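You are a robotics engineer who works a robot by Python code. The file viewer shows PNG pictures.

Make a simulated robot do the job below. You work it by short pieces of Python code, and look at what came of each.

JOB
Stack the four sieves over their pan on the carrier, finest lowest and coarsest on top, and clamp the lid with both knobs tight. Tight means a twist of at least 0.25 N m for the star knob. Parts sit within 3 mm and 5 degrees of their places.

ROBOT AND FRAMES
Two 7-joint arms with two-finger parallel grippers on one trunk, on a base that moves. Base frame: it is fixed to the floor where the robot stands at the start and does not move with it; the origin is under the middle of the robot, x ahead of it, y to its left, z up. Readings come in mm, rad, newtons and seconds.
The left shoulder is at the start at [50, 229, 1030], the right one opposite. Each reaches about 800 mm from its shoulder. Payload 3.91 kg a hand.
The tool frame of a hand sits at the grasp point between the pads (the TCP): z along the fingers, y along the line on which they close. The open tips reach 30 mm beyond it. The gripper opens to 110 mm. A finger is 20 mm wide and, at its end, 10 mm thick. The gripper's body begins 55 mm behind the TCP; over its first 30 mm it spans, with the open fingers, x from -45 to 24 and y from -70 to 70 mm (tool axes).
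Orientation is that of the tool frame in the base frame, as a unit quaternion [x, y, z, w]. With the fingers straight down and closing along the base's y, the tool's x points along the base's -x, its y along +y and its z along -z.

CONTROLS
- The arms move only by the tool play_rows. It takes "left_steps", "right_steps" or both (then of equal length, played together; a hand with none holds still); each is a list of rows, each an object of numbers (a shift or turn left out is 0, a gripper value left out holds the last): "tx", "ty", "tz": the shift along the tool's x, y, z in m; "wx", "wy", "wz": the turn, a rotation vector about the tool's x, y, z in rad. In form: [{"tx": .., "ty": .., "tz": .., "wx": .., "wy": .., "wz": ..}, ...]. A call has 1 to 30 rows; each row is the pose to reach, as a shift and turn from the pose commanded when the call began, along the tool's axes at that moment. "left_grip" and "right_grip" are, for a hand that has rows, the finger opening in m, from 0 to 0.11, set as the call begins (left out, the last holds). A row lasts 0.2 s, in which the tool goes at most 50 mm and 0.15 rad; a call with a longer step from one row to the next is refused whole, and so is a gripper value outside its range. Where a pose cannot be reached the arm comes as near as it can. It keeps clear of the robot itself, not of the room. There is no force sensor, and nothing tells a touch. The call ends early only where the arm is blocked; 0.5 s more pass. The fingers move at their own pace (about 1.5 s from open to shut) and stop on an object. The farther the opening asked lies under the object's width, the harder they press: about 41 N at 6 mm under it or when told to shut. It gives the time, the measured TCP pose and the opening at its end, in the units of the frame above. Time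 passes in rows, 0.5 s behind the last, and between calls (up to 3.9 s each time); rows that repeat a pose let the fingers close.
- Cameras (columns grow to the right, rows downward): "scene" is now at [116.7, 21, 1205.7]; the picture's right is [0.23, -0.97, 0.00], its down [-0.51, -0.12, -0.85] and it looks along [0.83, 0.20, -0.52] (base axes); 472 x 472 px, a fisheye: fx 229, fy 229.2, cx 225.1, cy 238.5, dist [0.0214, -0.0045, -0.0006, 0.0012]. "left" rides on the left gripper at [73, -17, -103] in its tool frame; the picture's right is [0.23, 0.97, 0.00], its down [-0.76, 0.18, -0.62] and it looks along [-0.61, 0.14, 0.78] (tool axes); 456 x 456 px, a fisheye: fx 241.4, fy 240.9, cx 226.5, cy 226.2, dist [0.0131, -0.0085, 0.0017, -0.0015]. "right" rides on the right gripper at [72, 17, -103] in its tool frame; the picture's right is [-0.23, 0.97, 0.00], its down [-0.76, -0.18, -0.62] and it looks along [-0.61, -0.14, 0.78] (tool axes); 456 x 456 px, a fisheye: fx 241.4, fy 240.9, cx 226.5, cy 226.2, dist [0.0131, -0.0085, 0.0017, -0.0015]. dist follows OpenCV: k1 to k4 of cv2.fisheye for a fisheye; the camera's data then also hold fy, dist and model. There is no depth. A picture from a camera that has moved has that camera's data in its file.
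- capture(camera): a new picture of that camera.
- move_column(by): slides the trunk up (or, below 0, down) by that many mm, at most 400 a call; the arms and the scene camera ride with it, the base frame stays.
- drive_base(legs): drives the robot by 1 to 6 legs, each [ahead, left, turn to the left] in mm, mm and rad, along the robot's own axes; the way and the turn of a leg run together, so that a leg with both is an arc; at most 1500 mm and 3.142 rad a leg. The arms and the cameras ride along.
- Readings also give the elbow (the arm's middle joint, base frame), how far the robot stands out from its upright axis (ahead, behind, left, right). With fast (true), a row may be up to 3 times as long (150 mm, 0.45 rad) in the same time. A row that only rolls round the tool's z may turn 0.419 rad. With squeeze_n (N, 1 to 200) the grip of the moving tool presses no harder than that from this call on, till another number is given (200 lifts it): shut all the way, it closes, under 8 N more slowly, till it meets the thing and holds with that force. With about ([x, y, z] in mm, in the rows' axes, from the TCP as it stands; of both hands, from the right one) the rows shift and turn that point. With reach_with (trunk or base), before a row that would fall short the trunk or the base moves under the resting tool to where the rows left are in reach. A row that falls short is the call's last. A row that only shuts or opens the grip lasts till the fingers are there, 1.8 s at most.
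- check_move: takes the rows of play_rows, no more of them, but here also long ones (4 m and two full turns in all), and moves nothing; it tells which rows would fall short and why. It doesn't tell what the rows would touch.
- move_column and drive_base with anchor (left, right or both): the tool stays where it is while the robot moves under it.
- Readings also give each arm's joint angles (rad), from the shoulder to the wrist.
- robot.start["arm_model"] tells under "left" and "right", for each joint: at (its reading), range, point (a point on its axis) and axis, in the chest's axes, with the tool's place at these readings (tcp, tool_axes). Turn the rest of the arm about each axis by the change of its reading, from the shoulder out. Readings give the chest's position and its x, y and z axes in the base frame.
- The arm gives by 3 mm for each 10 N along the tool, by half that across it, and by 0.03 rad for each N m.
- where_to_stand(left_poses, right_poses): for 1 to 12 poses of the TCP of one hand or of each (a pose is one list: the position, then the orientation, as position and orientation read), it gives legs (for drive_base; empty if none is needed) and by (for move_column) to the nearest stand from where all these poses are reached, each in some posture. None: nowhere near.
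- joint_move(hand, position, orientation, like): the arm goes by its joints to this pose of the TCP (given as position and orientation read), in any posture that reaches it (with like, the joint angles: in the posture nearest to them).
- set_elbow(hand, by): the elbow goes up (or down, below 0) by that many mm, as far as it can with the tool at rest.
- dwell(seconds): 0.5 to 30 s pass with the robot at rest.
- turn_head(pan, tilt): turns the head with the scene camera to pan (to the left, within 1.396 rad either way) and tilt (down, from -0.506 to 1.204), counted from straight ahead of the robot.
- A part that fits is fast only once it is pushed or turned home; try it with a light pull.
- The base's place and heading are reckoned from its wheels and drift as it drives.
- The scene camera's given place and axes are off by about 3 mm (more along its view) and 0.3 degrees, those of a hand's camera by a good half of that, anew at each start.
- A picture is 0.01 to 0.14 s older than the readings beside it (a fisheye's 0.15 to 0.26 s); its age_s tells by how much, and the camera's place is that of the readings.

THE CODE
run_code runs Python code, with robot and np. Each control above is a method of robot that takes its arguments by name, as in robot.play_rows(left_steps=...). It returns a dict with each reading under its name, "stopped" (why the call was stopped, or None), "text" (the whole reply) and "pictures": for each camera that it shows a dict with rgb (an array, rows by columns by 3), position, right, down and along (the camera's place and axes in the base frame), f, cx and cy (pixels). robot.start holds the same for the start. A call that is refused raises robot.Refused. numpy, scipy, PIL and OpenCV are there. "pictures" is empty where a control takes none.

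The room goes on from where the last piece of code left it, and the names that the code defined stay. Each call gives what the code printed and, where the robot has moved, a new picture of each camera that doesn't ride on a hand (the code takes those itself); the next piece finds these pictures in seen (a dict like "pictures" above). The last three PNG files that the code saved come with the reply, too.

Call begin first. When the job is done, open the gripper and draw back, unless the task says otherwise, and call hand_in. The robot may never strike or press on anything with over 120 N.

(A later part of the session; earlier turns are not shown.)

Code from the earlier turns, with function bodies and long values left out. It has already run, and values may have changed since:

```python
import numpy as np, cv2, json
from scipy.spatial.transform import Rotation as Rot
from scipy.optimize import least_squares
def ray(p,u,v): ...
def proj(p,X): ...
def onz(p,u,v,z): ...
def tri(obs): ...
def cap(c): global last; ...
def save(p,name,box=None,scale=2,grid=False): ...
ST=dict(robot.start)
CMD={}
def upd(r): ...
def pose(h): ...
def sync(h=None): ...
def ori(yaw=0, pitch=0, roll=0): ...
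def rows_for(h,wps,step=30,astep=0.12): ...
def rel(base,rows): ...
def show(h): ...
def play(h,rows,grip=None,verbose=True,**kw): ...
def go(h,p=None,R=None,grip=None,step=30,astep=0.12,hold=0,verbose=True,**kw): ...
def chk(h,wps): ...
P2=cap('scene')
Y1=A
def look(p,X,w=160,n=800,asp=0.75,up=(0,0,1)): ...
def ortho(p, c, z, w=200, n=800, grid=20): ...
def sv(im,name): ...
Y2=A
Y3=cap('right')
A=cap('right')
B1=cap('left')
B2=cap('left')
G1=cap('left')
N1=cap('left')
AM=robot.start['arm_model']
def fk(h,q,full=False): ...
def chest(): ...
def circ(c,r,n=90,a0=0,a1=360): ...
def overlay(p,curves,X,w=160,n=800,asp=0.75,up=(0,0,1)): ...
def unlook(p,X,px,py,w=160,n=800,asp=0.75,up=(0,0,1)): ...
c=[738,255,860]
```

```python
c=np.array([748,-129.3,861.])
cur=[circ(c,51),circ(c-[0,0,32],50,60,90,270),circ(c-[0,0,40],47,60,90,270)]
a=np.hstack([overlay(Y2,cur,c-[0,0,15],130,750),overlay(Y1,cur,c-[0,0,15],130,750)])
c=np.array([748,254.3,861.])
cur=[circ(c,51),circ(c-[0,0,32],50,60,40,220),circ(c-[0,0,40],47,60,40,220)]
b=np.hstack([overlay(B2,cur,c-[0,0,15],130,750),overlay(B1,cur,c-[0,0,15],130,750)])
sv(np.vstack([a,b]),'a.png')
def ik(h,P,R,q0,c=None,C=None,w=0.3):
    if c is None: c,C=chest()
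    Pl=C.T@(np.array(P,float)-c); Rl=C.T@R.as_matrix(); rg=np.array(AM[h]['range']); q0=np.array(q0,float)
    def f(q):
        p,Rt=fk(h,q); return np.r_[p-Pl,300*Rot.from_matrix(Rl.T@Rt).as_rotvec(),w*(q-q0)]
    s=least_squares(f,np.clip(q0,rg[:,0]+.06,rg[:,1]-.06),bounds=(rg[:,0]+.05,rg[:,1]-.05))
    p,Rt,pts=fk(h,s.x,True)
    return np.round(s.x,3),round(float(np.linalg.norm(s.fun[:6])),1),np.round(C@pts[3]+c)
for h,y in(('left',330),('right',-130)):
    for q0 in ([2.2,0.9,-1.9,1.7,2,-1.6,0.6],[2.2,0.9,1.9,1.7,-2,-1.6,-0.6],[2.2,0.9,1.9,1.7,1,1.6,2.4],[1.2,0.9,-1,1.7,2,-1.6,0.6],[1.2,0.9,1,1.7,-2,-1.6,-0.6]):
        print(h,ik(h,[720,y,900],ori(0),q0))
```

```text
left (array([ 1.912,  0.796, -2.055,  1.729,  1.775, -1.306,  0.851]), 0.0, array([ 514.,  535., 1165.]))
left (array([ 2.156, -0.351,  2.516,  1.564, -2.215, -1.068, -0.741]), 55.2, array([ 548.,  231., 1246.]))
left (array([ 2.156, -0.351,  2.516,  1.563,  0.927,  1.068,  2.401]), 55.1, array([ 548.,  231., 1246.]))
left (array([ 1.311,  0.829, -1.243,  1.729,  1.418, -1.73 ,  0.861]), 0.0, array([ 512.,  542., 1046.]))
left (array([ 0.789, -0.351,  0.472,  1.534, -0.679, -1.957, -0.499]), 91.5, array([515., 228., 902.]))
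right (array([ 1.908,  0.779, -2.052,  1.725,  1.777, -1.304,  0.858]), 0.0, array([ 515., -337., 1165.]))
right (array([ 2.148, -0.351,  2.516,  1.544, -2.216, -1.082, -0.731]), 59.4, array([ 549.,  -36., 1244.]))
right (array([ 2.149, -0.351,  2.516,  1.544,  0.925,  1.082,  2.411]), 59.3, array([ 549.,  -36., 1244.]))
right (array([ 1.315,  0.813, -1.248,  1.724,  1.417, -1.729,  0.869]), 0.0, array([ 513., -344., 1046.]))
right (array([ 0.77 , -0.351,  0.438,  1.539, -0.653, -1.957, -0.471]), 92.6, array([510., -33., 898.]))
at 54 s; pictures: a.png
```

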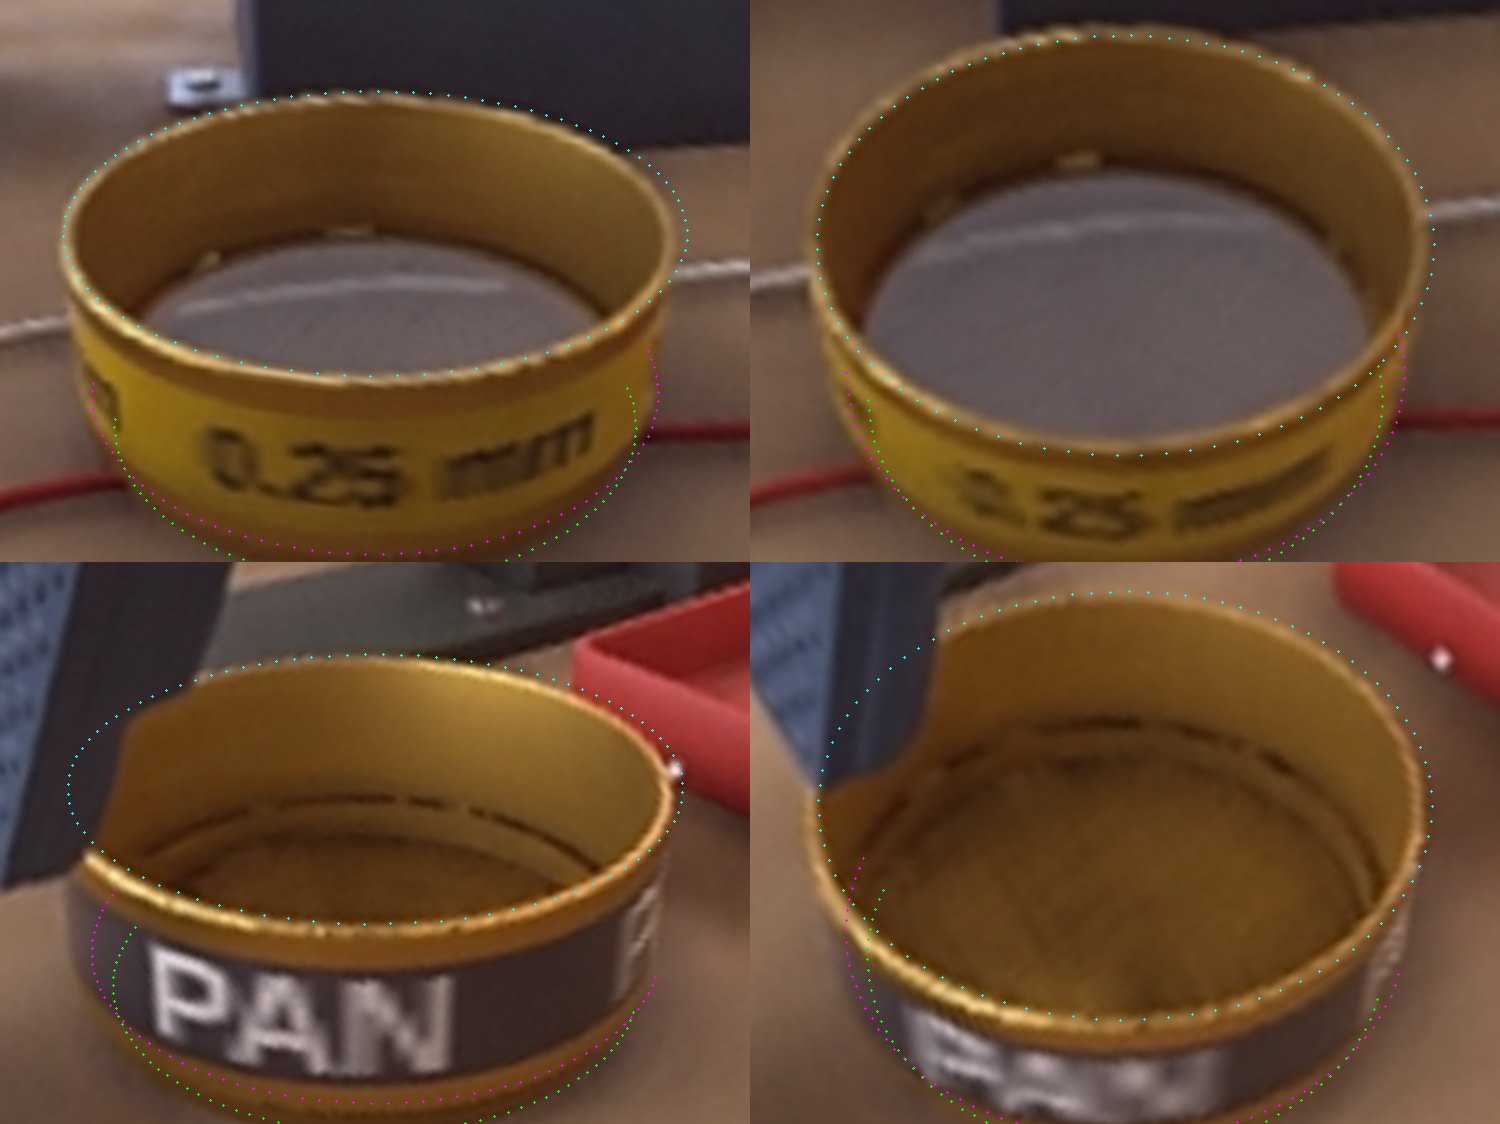

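```python
go('left',[640,400,1100],ori(0),verbose=False)
upd(robot.move_column(by=160)); sync()
def jm(h,P,R,q):
    r=upd(robot.joint_move(hand=h,position=[float(x) for x in P],orientation=[float(x) for x in R.as_quat()],like=[float(x) for x in q])); sync(); CMD[h]=(np.array(P,float),R); show(h); return r
qL=ik('left',[640,380,1180],ori(0),[2.0,0.9,-1.9,1.7,2,-1.6,0.6]); print(qL)
qR=ik('right',[640,-200,1180],ori(0),[2.0,0.9,-1.9,1.7,2,-1.6,0.6]); print(qR)
jm('left',[640,380,1180],ori(0),qL[0])
jm('right',[640,-200,1180],ori(0),qR[0])
upd(robot.turn_head(pan=1.39,tilt=0.6)); HL=cap('scene'); save(HL,'a.png',grid=20)
upd(robot.turn_head(pan=0.6,tilt=0.7));
```

```text
TXT ["left joints allow a turn about the tool's z of: [3.84, -2.618]"]
(array([ 2.15 ,  1.097, -1.884,  1.978,  1.888, -1.661,  0.857]), 0.0, array([ 430.,  593., 1337.]))
(array([ 2.149,  1.125, -1.884,  1.965,  1.876, -1.675,  0.815]), 0.0, array([ 422., -404., 1333.]))
left pos [ 640.1  379.5 1181. ] err [ 0.1 -0.5  1. ] roterr [ 0.     0.    -0.002] open 110.1 q [2.086, 1.103, -1.812, 1.981, 1.868, -1.686, 0.869] elb [432.2, 594.4, 1331.8] chest [243.2, 98.0, 1257.7] t 63.7
right pos [ 639.4 -199.8 1181.4] err [-0.6  0.2  1.4] roterr [0.004 0.002 0.004] open 110.1 q [2.105, 1.131, -1.831, 1.967, 1.861, -1.696, 0.826] elb [421.3, -402.2, 1327.5] chest [242.9, 98.5, 1256.8] t 68.8
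at 72 s; pictures: scene, a.png
```

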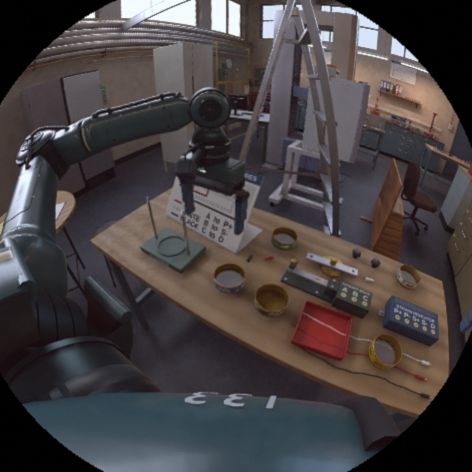

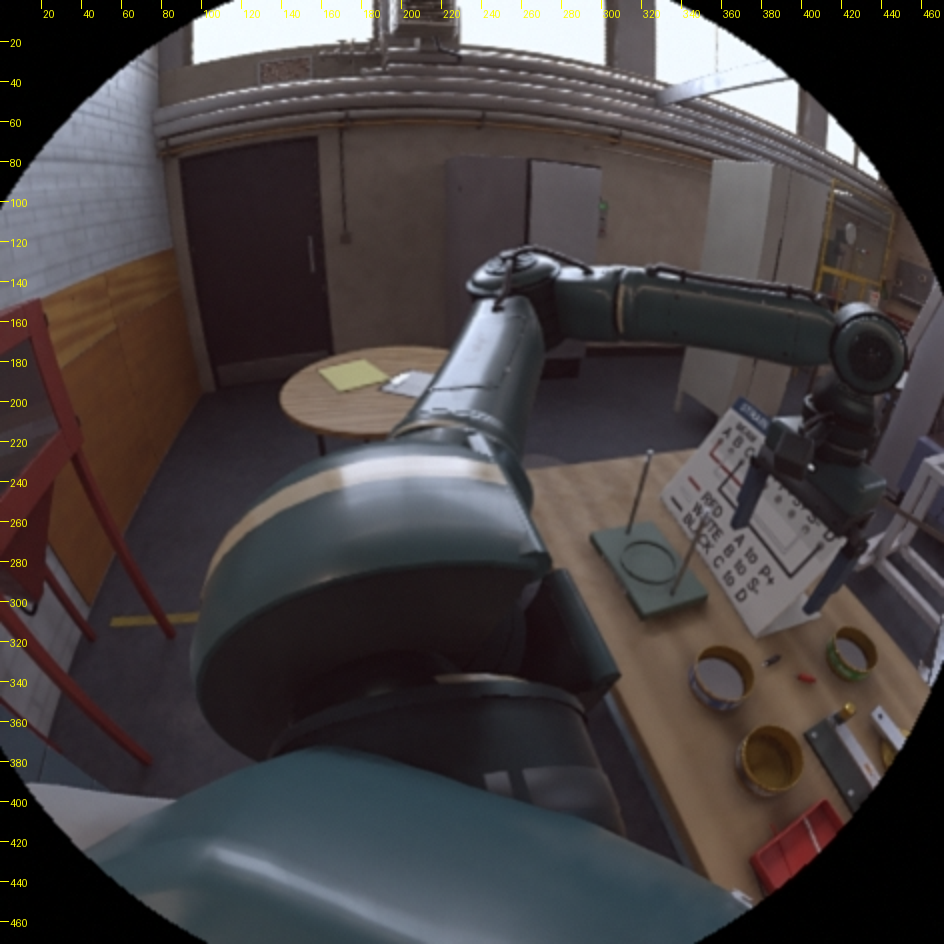

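```python
print(np.round([onz(HL,87,318,0),onz(HL,75,381,0),onz(HL,175,218,750),onz(HL,140,200,750),onz(HL,42,305,0)]))
print(np.round([onz(P2,20,270,820),onz(P2,120,297,820),onz(P2,240,313,820),onz(P2,400,322,820),onz(P2,358,196,820)]))
t0=ST['t']
r=upd(robot.drive_base(legs=[[0,540,0]])); print(r['text']); sync()
upd(robot.move_column(by=-150)); sync()
upd(robot.turn_head(pan=0.0,tilt=0.75)); H1=cap('scene'); save(H1,'a.png',(120,100,340,300),5,20)
```

```text
[[ -646.  1310.     0.]
 [ -632.   751.     0.]
 [  211.  1428.   750.]
 [  -56.  1767.   750.]
 [-1199.  1470.     0.]]
[[ 575.  990.  820.]
 [ 586.  469.  820.]
 [ 603.  105.  820.]
 [ 600. -419.  820.]
 [1232. -407.  820.]]
t: 77.2
left_position: [642.1, 929.1, 1179.5]
left_orientation: [-0.001, 1.0, 0.0, -0.001]
left_opening: 110.1
left_joint angles: [2.086, 1.103, -1.81, 1.979, 1.869, -1.688, 0.867]
left_elbow: [435.3, 1143.1, 1332.0]
right_position: [644.0, 349.8, 1179.4]
right_orientation: [0.0, 1.0, -0.003, 0.0]
right_opening: 110.1
right_joint angles: [2.105, 1.129, -1.833, 1.965, 1.861, -1.696, 0.824]
right_elbow: [427.2, 145.8, 1328.8]
trunk travel left (down, up): [-477.0, 26.0]
robot x, y, heading: [243.7, 647.8, -0.001]
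stands out: [446.0, 295.0, 564.0, 567.0]
chest position: [245.7, 646.8, 1256.7]
chest axes: [[1.0, -0.0004, 0.0], [0.0004, 1.0, -0.0008], [0.0, 0.0008, 1.0]]
head pan, tilt: [0.602, 0.7]
at 81 s; pictures: scene, a.png
```

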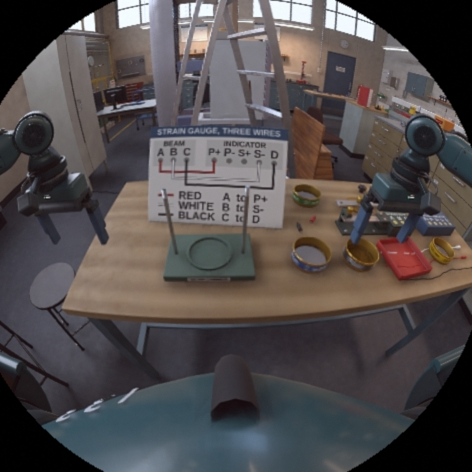

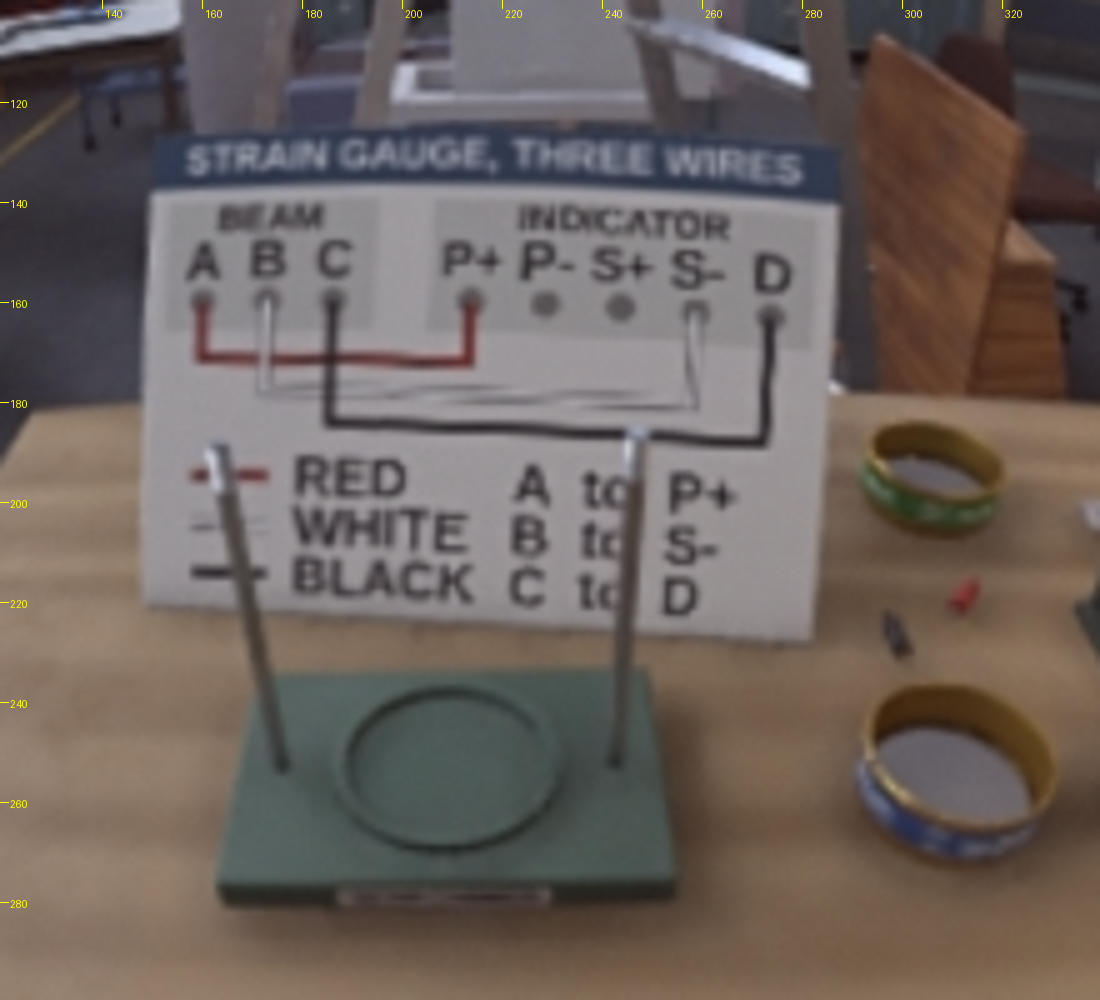

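```python
_play=play
def play(h,rows,grip=None,verbose=True,**kw):
    ok=True
    while rows:
        ch=rows[:30]
        for i,(p,R) in enumerate(ch):
            if (CMD[h][1].inv()*R).magnitude()>2.6: ch=ch[:i];break
        rows=rows[len(ch):]
        a={h+'_steps':rel(CMD[h],ch)}
        if grip is not None: a[h+'_grip']=grip/1000; grip=None
        r=upd(robot.play_rows(**a,**kw))
        CMD[h]=ch[-1]
        extra=[l for l in r['text'].split('\n') if not any(l.startswith(k) for k in('t:','left_','right_','trunk travel','robot x','stands out','chest','head pan')) and 'joints allow' not in l]
        if extra: print('TXT',extra)
        if r.get('stopped') or np.linalg.norm(pose(h)[0]-CMD[h][0])>15 or any('out of reach' in l for l in extra):
            print('fell short; target',ch[-1][0]); sync(h); ok=False; break
    if verbose: show(h)
    return ok
def snap(h,wait=0.5):
    if wait: upd(robot.dwell(seconds=wait))
    p=cap(h); p=dict(p); p['tcp'],p['R']=pose(h); p['h']=h; return p
CAL=[]
go('right',[640,450,1100],ori(0,0),verbose=False)
for P,R in [([700,620,1100],ori(0,10)),([740,690,1095],ori(60,0)),([720,640,1095],ori(30,25)),([740,600,1100],ori(90,10)),([690,680,1100],ori(-20,30)),([660,680,1020],ori(0,40)),([640,600,980],ori(20,20)),([640,520,980],ori(50,35))]:
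    if not go('right',P,R): break
    CAL.append(snap('right'))
sv(np.vstack([np.hstack([p['rgb'] for p in CAL[:4]]),np.hstack([p['rgb'] for p in CAL[4:8]])]),'a.png')
```

```text
right pos [ 698.5  621.  1101.7] err [-1.5  1.   1.7] roterr [0.004 0.004 0.002] open 110.1 q [2.138, 0.298, -1.714, 1.567, 1.944, -1.557, 1.241] elb [551.0, 343.3, 1264.8] chest [245.9, 645.9, 1106.9] t 84.2
right pos [ 738.9  690.2 1096.8] err [-1.1  0.2  1.8] roterr [-0.003  0.001 -0.   ] open 110.1 q [1.979, -0.017, -1.614, 1.023, 1.951, -1.738, 0.016] elb [578.8, 442.1, 1228.0] chest [245.9, 646.0, 1106.7] t 87.0
right pos [ 717.5  642.2 1097.2] err [-2.5  2.2  2.2] roterr [-0.004 -0.003  0.004] open 110.1 q [2.061, 0.398, -1.642, 1.716, 1.719, -1.318, 0.826] elb [551.7, 314.8, 1241.2] chest [246.0, 646.2, 1106.5] t 89.1
right pos [ 739.5  598.8 1100.9] err [-0.5 -1.2  0.9] roterr [ 0.001 -0.008 -0.003] open 110.1 q [1.915, 0.36, -1.504, 1.347, 1.944, -1.665, -0.525] elb [576.1, 327.3, 1209.8] chest [245.7, 645.9, 1108.0] t 91.8
right pos [ 689.2  679.8 1100.4] err [-0.8 -0.2  0.4] roterr [-0.002  0.007  0.005] open 110.1 q [2.243, 0.059, -1.777, 1.606, 1.735, -1.541, 1.824] elb [539.1, 414.7, 1296.3] chest [245.9, 645.7, 1107.9] t 96.1
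right pos [ 659.7  680.1 1019.1] err [-0.3  0.1 -0.9] roterr [-0.002 -0.002  0.001] open 110.1 q [2.196, 0.103, -1.89, 2.009, 1.358, -1.307, 1.946] elb [550.6, 402.7, 1284.6] chest [245.7, 645.9, 1107.6] t 97.8
right pos [639.2 599.8 980.3] err [-0.8 -0.2  0.3] roterr [-0.008  0.003 -0.   ] open 110.1 q [2.094, 0.48, -1.916, 2.131, 1.583, -1.143, 1.29] elb [545.8, 287.9, 1246.8] chest [245.7, 646.0, 1107.8] t 99.7
right pos [640.1 519.6 979.2] err [ 0.1 -0.4 -0.8] roterr [-0.002 -0.004  0.   ] open 110.1 q [2.054, 1.023, -2.0, 2.337, 1.459, -0.834, 0.503] elb [456.1, 161.5, 1185.0] chest [246.2, 645.6, 1109.2] t 101.6
at 102 s; pictures: scene, a.png
```

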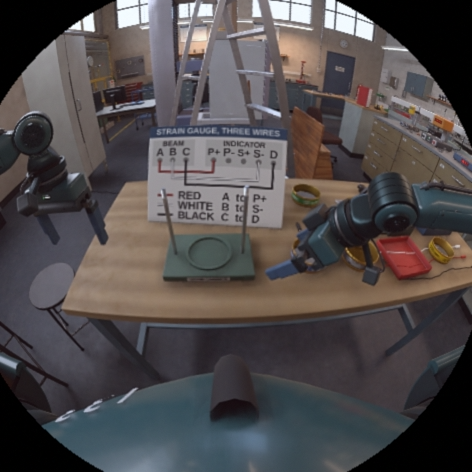

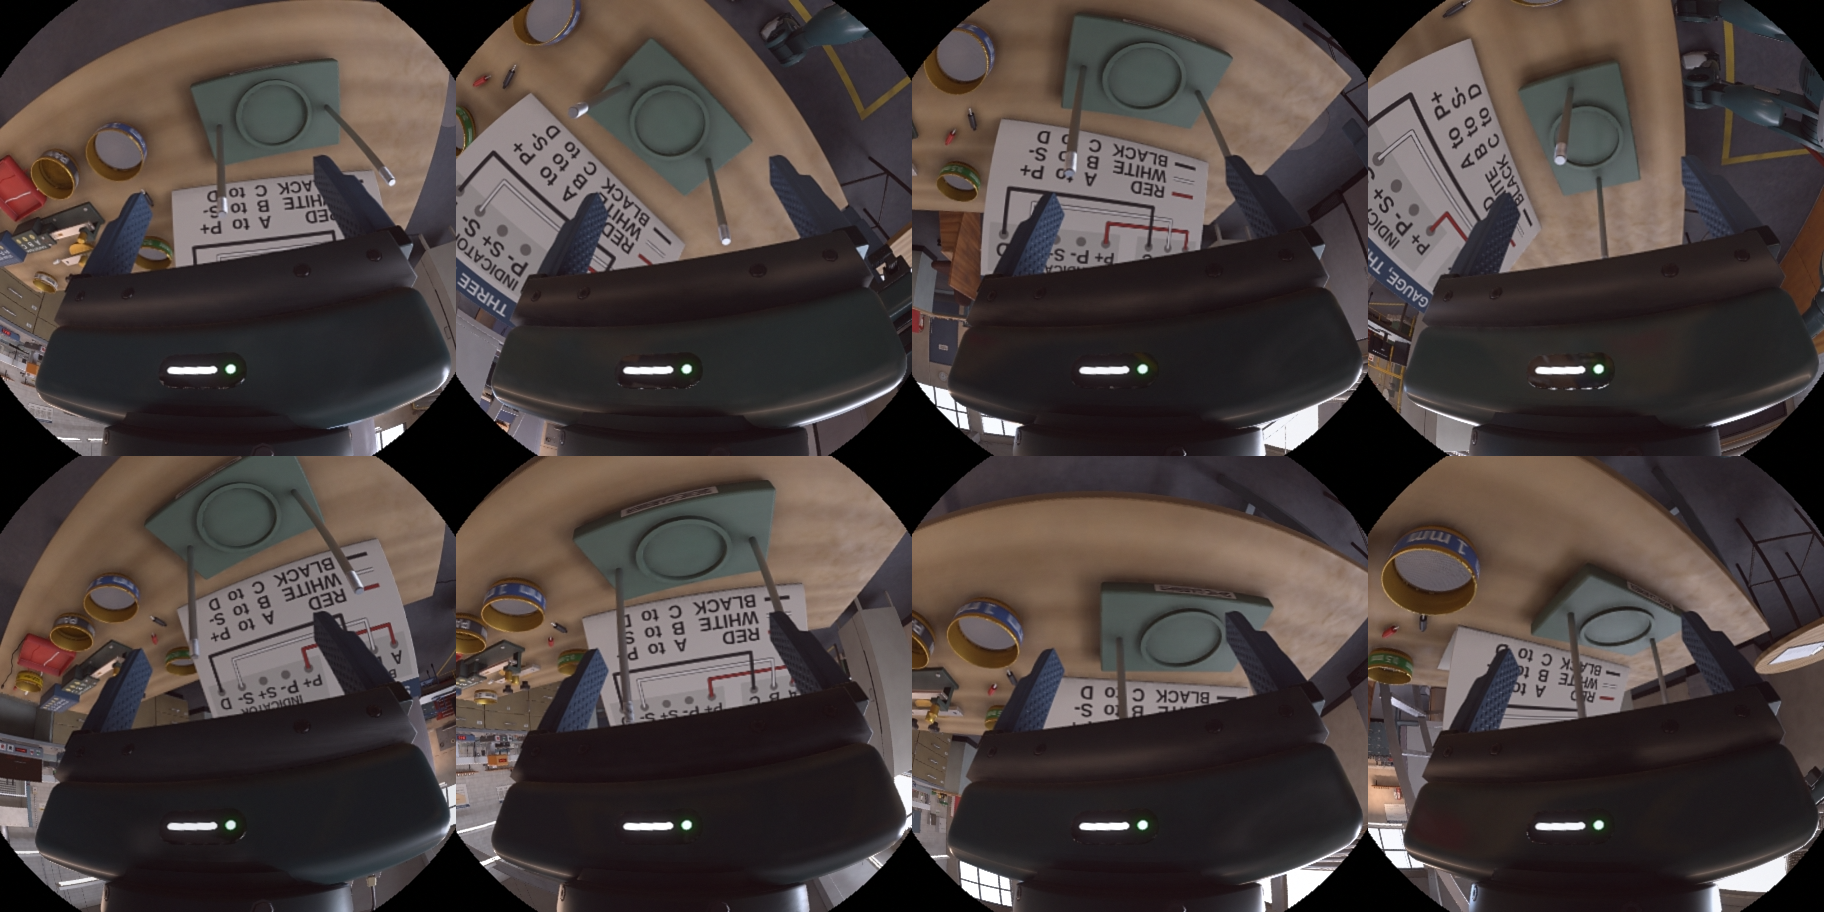

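```python
for p in CAL[:4]:
    print(p['R'].inv().apply(p['position']-p['tcp']).round(2),p['R'].inv().apply(p['along']).round(4),p['R'].inv().apply(p['right']).round(4))
ob=[(CAL[0],172,193),(CAL[1],528-456,93),(CAL[2],1000-912,120),(CAL[3],1473-1368,40)]
print(tri(ob))
print(tri([(CAL[1],684-456,243),(CAL[2],1208-912,162),(CAL[4],377,539-456)]))
print(tri([(CAL[2],1106-912,243),(CAL[3],1431-1368,230),(CAL[4],308,669-456),(CAL[5],711-456,697-456)]))
print('rodR',tri([(CAL[0],223,208),(CAL[1],575-456,110),(CAL[2],1070-912,172),(CAL[3],1560-1368,160)]))
print('rodL',tri([(CAL[0],391,183),(CAL[1],725-456,241),(CAL[4],359,588-456)]))
sv(np.vstack([np.hstack([ortho(p,[750,685],838,280,450,40) for p in CAL[:4]]),np.hstack([ortho(p,[750,685],838,280,450,40) for p in CAL[4:]])]),'a.png')
```

```text
[  74.02   17.04 -102.74] [-0.6085 -0.1425  0.7805] [-2.288e-01  9.734e-01 -7.000e-04]
[  72.01   17.45 -101.58] [-0.6048 -0.1431  0.7835] [-0.2284  0.9736  0.0015]
[  73.05   16.96 -103.81] [-0.6069 -0.1403  0.7824] [-0.2272  0.9738 -0.0017]
[  71.48   17.91 -102.46] [-0.6059 -0.1404  0.7831] [-0.227   0.9739 -0.0012]
(array([870.15263413, 482.69732972, 843.63656152]), [array([-1.1,  0. ]), array([ 1.5, -1. ]), array([0.7, 0.6]), array([-1.4,  0.7])])
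(array([920.84927364, 892.73304139, 823.67403038]), [array([0.9, 1.1]), array([-0.7,  0.1]), array([-1. , -0.5])])
(array([993.11860672, 679.53676944, 990.84226698]), [array([-0.3, -0.1]), array([-0.1,  1.7]), array([-0.6, -0.5]), array([-0.1, -0.3])])
rodR (array([ 762.57387748,  604.1854483 , 1030.67690954]), [array([-0.8,  3.4]), array([-0.1,  1.4]), array([ 1.2, -3.4]), array([ 1.2, -0.4])])
rodL (array([ 762.73412687,  775.33358724, 1030.20408753]), [array([-0.6, -1.8]), array([-0.2,  0.6]), array([0.7, 1.4])])
at 102 s; pictures: a.png
```

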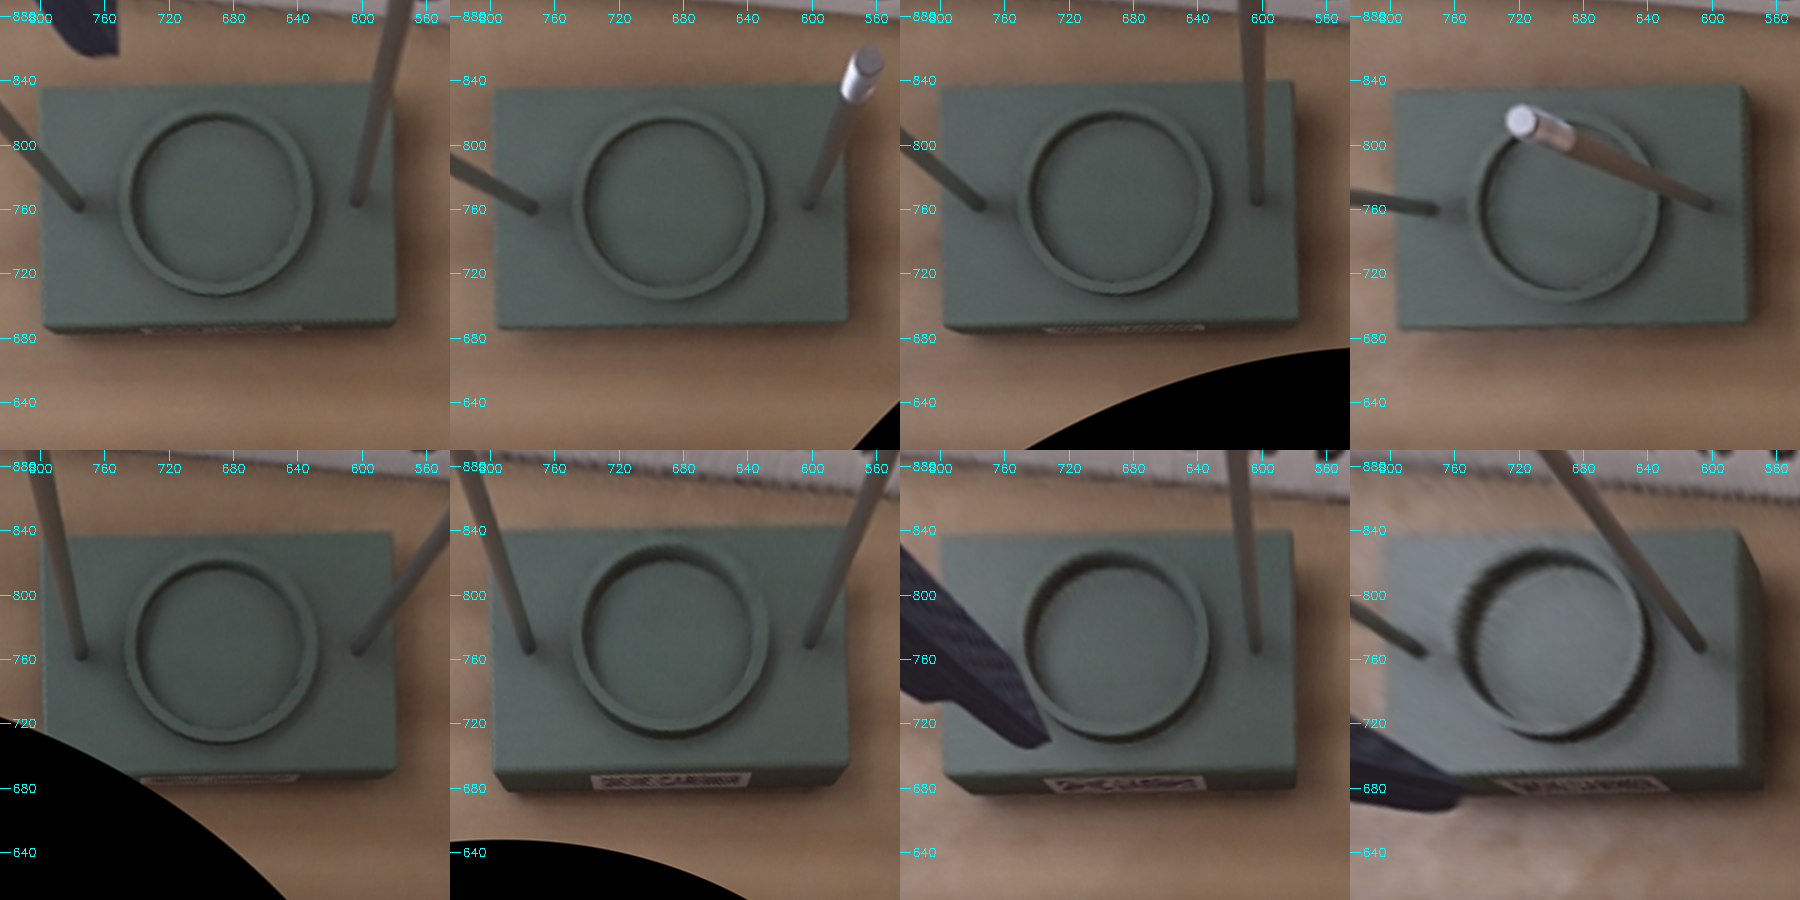

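```python
def planeview(p,O,U,V,w,h,s=2.0):
    a,b=np.meshgrid(np.arange(int(w*s))/s,np.arange(int(h*s))/s)
    Q=O+a[...,None]*U+b[...,None]*V
    uv=proj(p,Q.reshape(-1,3)).reshape(*a.shape,2).astype(np.float32)
    return cv2.remap(p['rgb'],uv[...,0],uv[...,1],cv2.INTER_CUBIC),uv
BL=np.array([921,893,826.]);BR=np.array([875,478,826.]);D=np.array([993,679.5,991.])
U=(BR-BL)/np.linalg.norm(BR-BL); V=(BL-D)-((BL-D)@U)*U; V/=np.linalg.norm(V); O=BL-V*260
ims=[planeview(p,O,U,V,430,270,1.05)[0] for p in CAL]
sv(np.vstack([np.hstack(ims[:4]),np.hstack(ims[4:])]),'a.png')
```

```text
at 102 s; pictures: a.png
```

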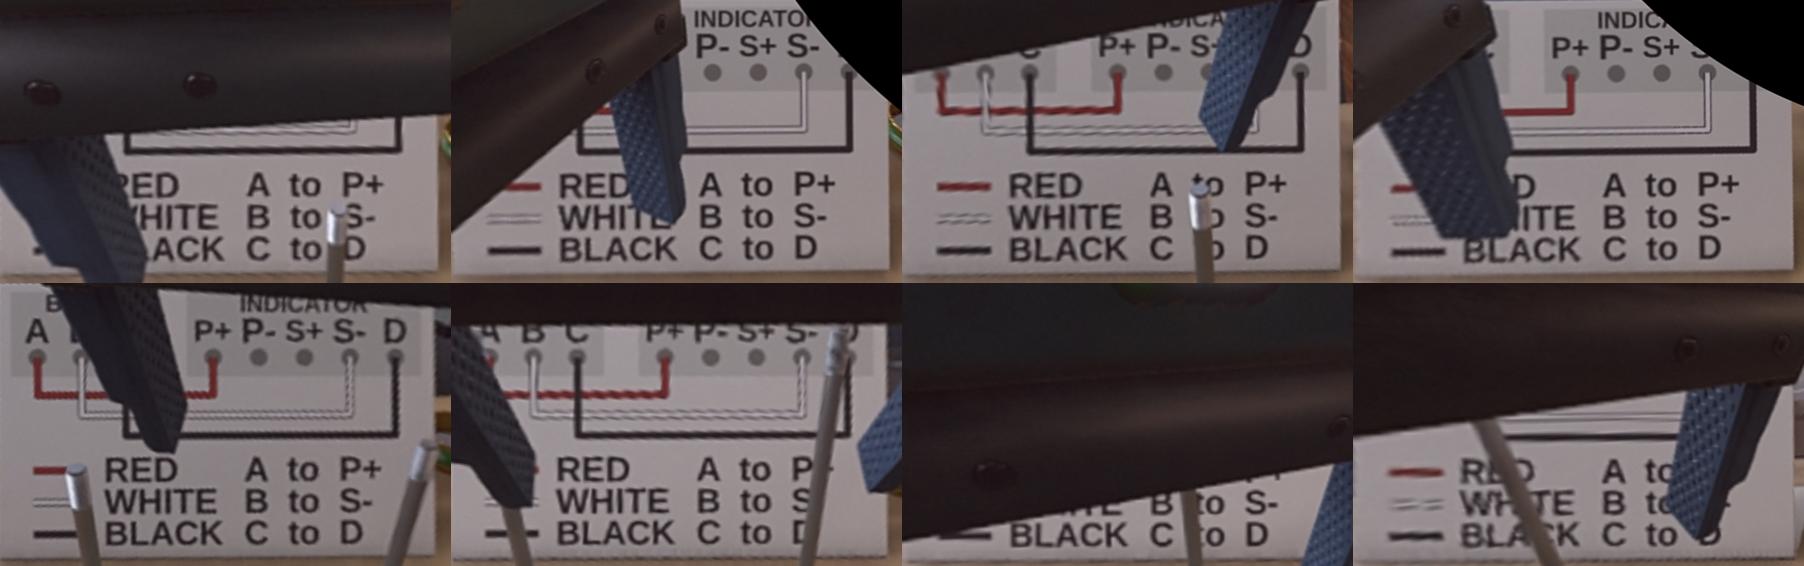

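```python
FE=np.array([(118,185),(143,185),(168,185),(122,217),(155,217),(182,217),(118,248),(150,248),(185,248),(258,185),(258,217),(258,248),(304,185),(304,217),(304,248),(355,185),(358,217),(353,248),(213,73),(259,73),(304,73),(350,73),(396,73),(213,111),(396,150),(127,150),(127,73),(38,73),(38,111),(213,47),(259,47),(304,47),(83,187),(83,251),(38,251)])/1.05
def gray(a): return cv2.cvtColor(a,cv2.COLOR_RGB2GRAY).astype(np.float32)
def subpix(M):
    _,mx,_,(x,y)=cv2.minMaxLoc(M)
    if x<1 or y<1 or x>=M.shape[1]-1 or y>=M.shape[0]-1: return 0,x,y
    dx=(M[y,x-1]-M[y,x+1])/(2*(M[y,x-1]-2*M[y,x]+M[y,x+1])); dy=(M[y-1,x]-M[y+1,x])/(2*(M[y-1,x]-2*M[y,x]+M[y+1,x]))
    return mx,x+dx,y+dy
S=2.0
def signimg(p,O=None): return cv2.GaussianBlur(gray(planeview(p,globals()['O'] if O is None else O,U,V,430,290,S)[0]),(0,0),1.5)
G=[signimg(p) for p in CAL]
def match(T,g,f,hw=15,sr=8):
    x,y=int(round(f[0]*S)),int(round(f[1]*S)); a=int((hw+sr)*S)
    if x-a<0 or y-a<0 or x+a>=g.shape[1] or y+a>=g.shape[0]: return 0,None
    M=cv2.matchTemplate(g[y-a:y+a+1,x-a:x+a+1],T,cv2.TM_CCOEFF_NORMED); s,u,v=subpix(M)
    return s,np.array([x+u-sr*S,y+v-sr*S])/S
OBS=[];TPL={}
for j,f in enumerate(FE):
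    x,y=int(round(f[0]*S)),int(round(f[1]*S));a=int(15*S); best=[]
    for ref in range(len(G)):
        T=G[ref][y-a:y+a+1,x-a:x+a+1]
        if T.std()<8 or np.percentile(T,75)<100: continue
        res=[(i,)+match(T,G[i],f) for i in range(len(G))]; res=[q for q in res if q[1]>0.92]
        if len(res)>len(best) or (len(res)==len(best) and res and sum(q[1] for q in res)>sum(q[1] for q in best)): best=res; TPL[j]=T
    if len(best)>=3:
        for i,s,ab in best: OBS.append((i,j,*proj(CAL[i],O+ab[0]*U+ab[1]*V)[0]))
    else: TPL.pop(j,None)
print(len(OBS),np.bincount([o[0] for o in OBS]))
RR=np.array([762.6,604.2,1030.5]);RL=np.array([762.7,775.3,1030.5])
sv(np.vstack([np.hstack([ortho(CAL[i],RR,1030.5,30,300,5) for i in range(6)]),np.hstack([ortho(CAL[i],RL,1030.5,30,300,5) for i in range(6)])]),'a.png')
```

```text
150 [14 26 24 20 27 22  5 12]
at 102 s; pictures: a.png
```

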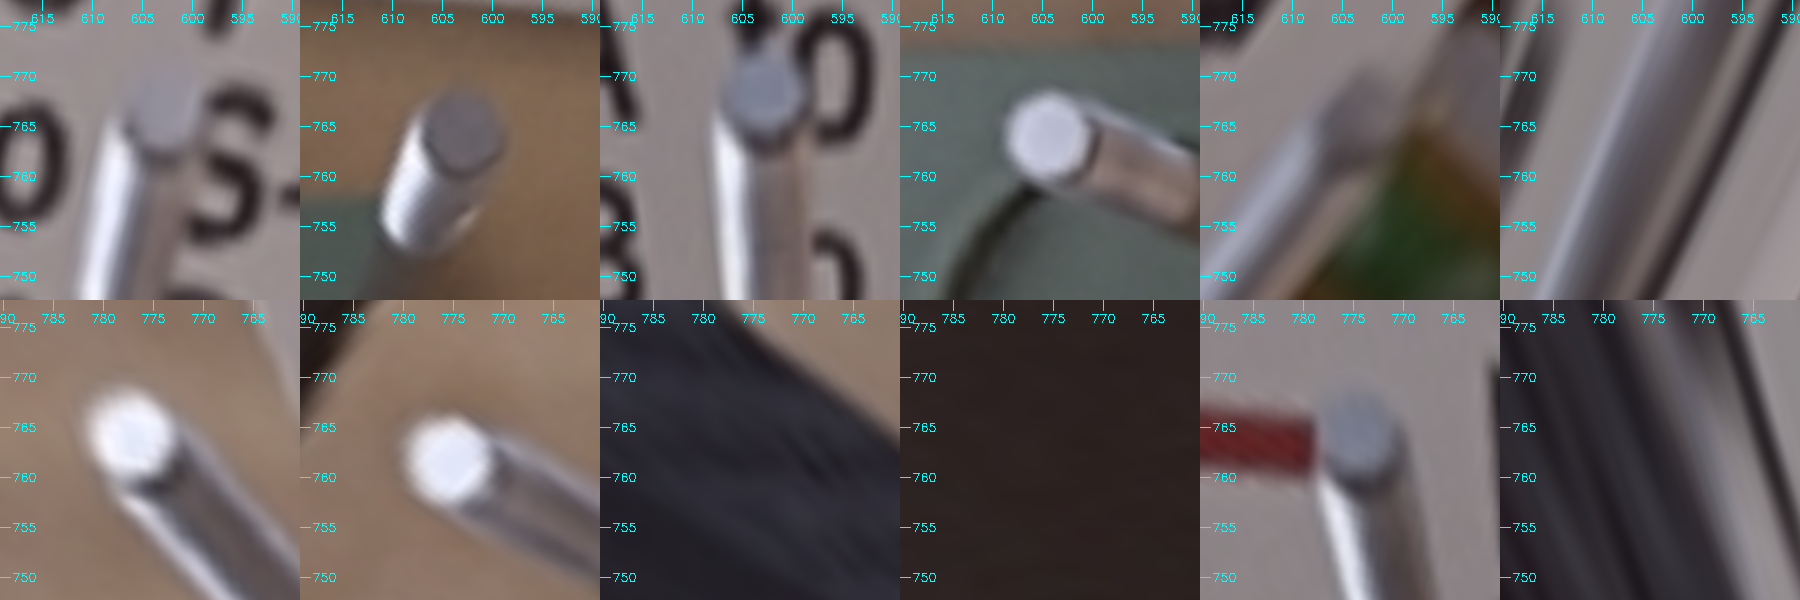

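```python
def unortho(p,c,z,w,n,px,py): return proj(p,[c[0]-(py-n/2)*w/n,c[1]-(px-n/2)*w/n,z])[0]
OB2=list(OBS)
for i,px,py in [(0,163,105),(1,163,133),(2,165,92),(3,148,136)]: OB2.append((i,100,*unortho(CAL[i],RR,1030.5,30,300,px,py)))
for i,px,py in [(0,130,137),(1,149,161),(4,158,136)]: OB2.append((i,101,*unortho(CAL[i],RL,1030.5,30,300,px,py)))
def adj(p,e,d=np.zeros(6)):
    # e: mount error in camera axes (t, w); d: per-view error in base axes
    M=np.stack([p['right'],p['down'],p['along']],1); M=Rot.from_matrix(M).as_matrix()
    q=dict(p); q['position']=p['position']+M@e[:3]+d[:3]
    M2=Rot.from_rotvec(d[3:]).as_matrix()@M@Rot.from_rotvec(e[3:]).as_matrix()
    q['right'],q['down'],q['along']=M2.T; return q
def BA(views,obs,sp=0.5,sr=0.0015,spx=0.25,e0=np.zeros(6),se=(2,0.004)):
    ids=sorted(set(o[1] for o in obs)); ix={j:k for k,j in enumerate(ids)}; nv=len(views)
    X0=np.array([tri([(views[o[0]],o[2],o[3]) for o in obs if o[1]==j])[0] for j in ids])
    per=[[o for o in obs if o[0]==i] for i in range(nv)]
    I=[np.array([ix[o[1]] for o in q],int) for q in per]; UV=[np.array([o[2:] for o in q]).reshape(-1,2) for q in per]
    def f(x):
        e=x[:6]; d=x[6:6+6*nv].reshape(nv,6); X=x[6+6*nv:].reshape(-1,3); out=[]
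        for i in range(nv):
            if len(I[i]): out.append(((proj(adj(views[i],e,d[i]),X[I[i]])-UV[i])/spx).ravel())
        out+= [(d[:,:3]/sp).ravel(),(d[:,3:]/sr).ravel(),(e[:3]-e0[:3])/se[0],(e[3:]-e0[3:])/se[1]]
        return np.concatenate(out)
    x0=np.r_[e0,np.zeros(6*nv),X0.ravel()]
    s=least_squares(f,x0,x_scale=np.r_[np.tile([1,1,1,.003,.003,.003],nv+1),np.ones(X0.size)],loss='soft_l1',f_scale=2)
    cov=np.linalg.inv(s.jac.T@s.jac); n=2*len(obs)
    print('rms px',np.sqrt(np.mean(s.fun[:n]**2))*spx,'e',s.x[:6].round(4),'sd',np.sqrt(np.diag(cov))[:6].round(4))
    d=s.x[6:6+6*nv].reshape(nv,6); print(np.c_[d[:,:3],d[:,3:]*1000].round(2))
    return s.x[:6],d,dict(zip(ids,s.x[6+6*nv:].reshape(-1,3)))
eR,dR,XS=BA(CAL,OB2)
print(XS[100],XS[101],np.linalg.norm(XS[100]-XS[101]))
# the same from the TCP readings and the mean camera mount
def fromtcp(p,mount):
    q=dict(p); q['position']=p['tcp']+p['R'].apply(mount[0]); M=(p['R']*mount[1]).as_matrix(); q['right'],q['down'],q['along']=M.T; return q
def camR(p): return Rot.from_matrix(np.stack([p['right'],p['down'],p['along']],1))
mR=(np.mean([p['R'].inv().apply(p['position']-p['tcp']) for p in CAL],0),Rot.concatenate([p['R'].inv()*camR(p) for p in CAL]).mean())
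print(mR[0],mR[1].as_matrix().T.round(4))
_=BA([fromtcp(p,mR) for p in CAL],OB2)
```

```text
rms px 0.05812799533613024 e [ 1.885e-01  1.400e-02 -8.130e-01 -3.000e-03 -2.000e-04 -3.900e-03] sd [0.5923 1.0191 1.1744 0.0014 0.0022 0.002 ]
[[ 0.15 -0.34 -0.79 -0.04 -0.09  0.47]
 [ 0.09 -0.2   0.33  0.53  1.72  1.65]
 [-0.06  0.83 -0.85  0.15  1.25 -0.6 ]
 [-0.13 -0.03  0.7   0.45 -1.12 -0.46]
 [-0.06 -0.01  0.44 -0.89 -0.96 -0.34]
 [-0.21  0.01 -0.29 -0.03  1.42  0.1 ]
 [ 0.12 -0.02  0.26  0.07 -1.15 -0.11]
 [ 0.09 -0.07  0.    0.04 -0.11 -0.67]]
[ 763.61263986  603.31637702 1034.04131277] [ 759.93120593  773.64845805 1033.96071671] 170.37187935947503
[  72.93330673   17.702274   -102.75758545] [[-2.276e-01  9.737e-01  3.000e-04]
 [-7.617e-01 -1.779e-01 -6.230e-01]
 [-6.066e-01 -1.420e-01  7.822e-01]]
rms px 0.06330626800311803 e [-6.7100e-01  1.7107e+00 -9.2990e-01 -2.0000e-03  1.5000e-03 -3.5000e-03] sd [0.6118 1.0606 1.176  0.0014 0.0022 0.002 ]
[[-0.1  -0.47 -0.58 -0.19 -1.77 -0.23]
 [ 0.52 -0.34 -0.26 -0.79  0.75  1.06]
 [-0.05  0.41 -0.07  1.23  0.8  -0.35]
 [-0.14  0.09  0.82  0.65 -1.05 -0.47]
 [ 0.37  0.54 -0.09  0.72  1.19  0.34]
 [-0.49 -0.24  0.09 -0.5   0.06 -0.95]
 [ 0.11 -0.04 -0.01 -0.44 -0.14 -0.13]
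 [-0.19  0.07  0.21  0.47 -0.33  1.48]]
at 102 s; pictures: none, as the robot has not moved
```

```python
def fuse(p,mount):
    a=fromtcp(p,mount); q=dict(p); q['position']=(a['position']+p['position'])/2
    M=Rot.concatenate([camR(a),camR(p)]).mean().as_matrix(); q['right'],q['down'],q['along']=M.T; return q
def nominal(pos,r,d,a): return (np.array(pos,float),Rot.from_matrix(np.array([r,d,a]).T))
MOUNT={'right':mR,'left':nominal([73,-17,-103],[0.228,0.9737,0],[-0.7617,0.178,-0.623],[-0.6066,0.142,0.7822])}
CF=[fuse(p,mR) for p in CAL]
eR,dR,MAP=BA(CF,OB2,sp=0.4,sr=0.0011,spx=0.12)
EE={'right':eR,'left':np.zeros(6)}
CALc=[adj(p,eR,d) for p,d in zip(CF,dR)]
print(MAP[100],MAP[101])
def shot(h,wait=0.5):
    p=snap(h,wait); return adj(fuse(p,MOUNT[h]),EE[h])
CC=(MAP[100]+MAP[101])/2; print(CC)
sv(np.vstack([np.hstack([ortho(p,CC,845,140,450,20) for p in CALc[:4]]),np.hstack([ortho(p,CC,845,140,450,20) for p in CALc[4:]])]),'a.png')
go('right',[640,400,1020],ori(50,10),verbose=False)
go('right',[748,254,980],ori(55,0))
N2=shot('right'); sv(np.hstack([ortho(N2,[748,254],860,150,750),cv2.resize(N2['rgb'],(750,750))]),'b.png')
```

```text
rms px 0.04856601946415459 e [-0.253   1.2746 -1.2914 -0.0026  0.0016 -0.0043] sd [0.4459 0.8333 0.9724 0.001  0.0017 0.0015]
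[[ 0.01 -0.56 -0.98  0.02 -1.25  0.42]
 [ 0.3  -0.4   0.06 -0.19  1.3   1.74]
 [-0.    0.84 -0.4   0.66  1.27 -0.78]
 [-0.17  0.09  0.96  0.38 -1.08 -0.53]
 [ 0.17  0.34  0.16 -0.11  0.09 -0.16]
 [-0.43 -0.1  -0.1  -0.07  0.59 -0.41]
 [ 0.16 -0.05  0.11 -0.34 -0.53 -0.12]
 [-0.08 -0.02  0.14  0.29 -0.15  0.4 ]]
[ 764.26022362  603.34938771 1035.19066019] [ 760.42192504  773.82133274 1035.08856719]
[ 762.34107433  688.58536023 1035.13961369]
right pos [744.2 253.  979.8] err [-3.8 -1.  -0.2] roterr [-0.006 -0.005 -0.   ] open 110.1 q [2.033, 1.018, -2.054, 1.454, 1.824, -1.52, -0.59] elb [460.4, 161.5, 1180.4] chest [244.3, 646.4, 1108.0] t 105.4
at 106 s; pictures: scene, a.png, b.png
```

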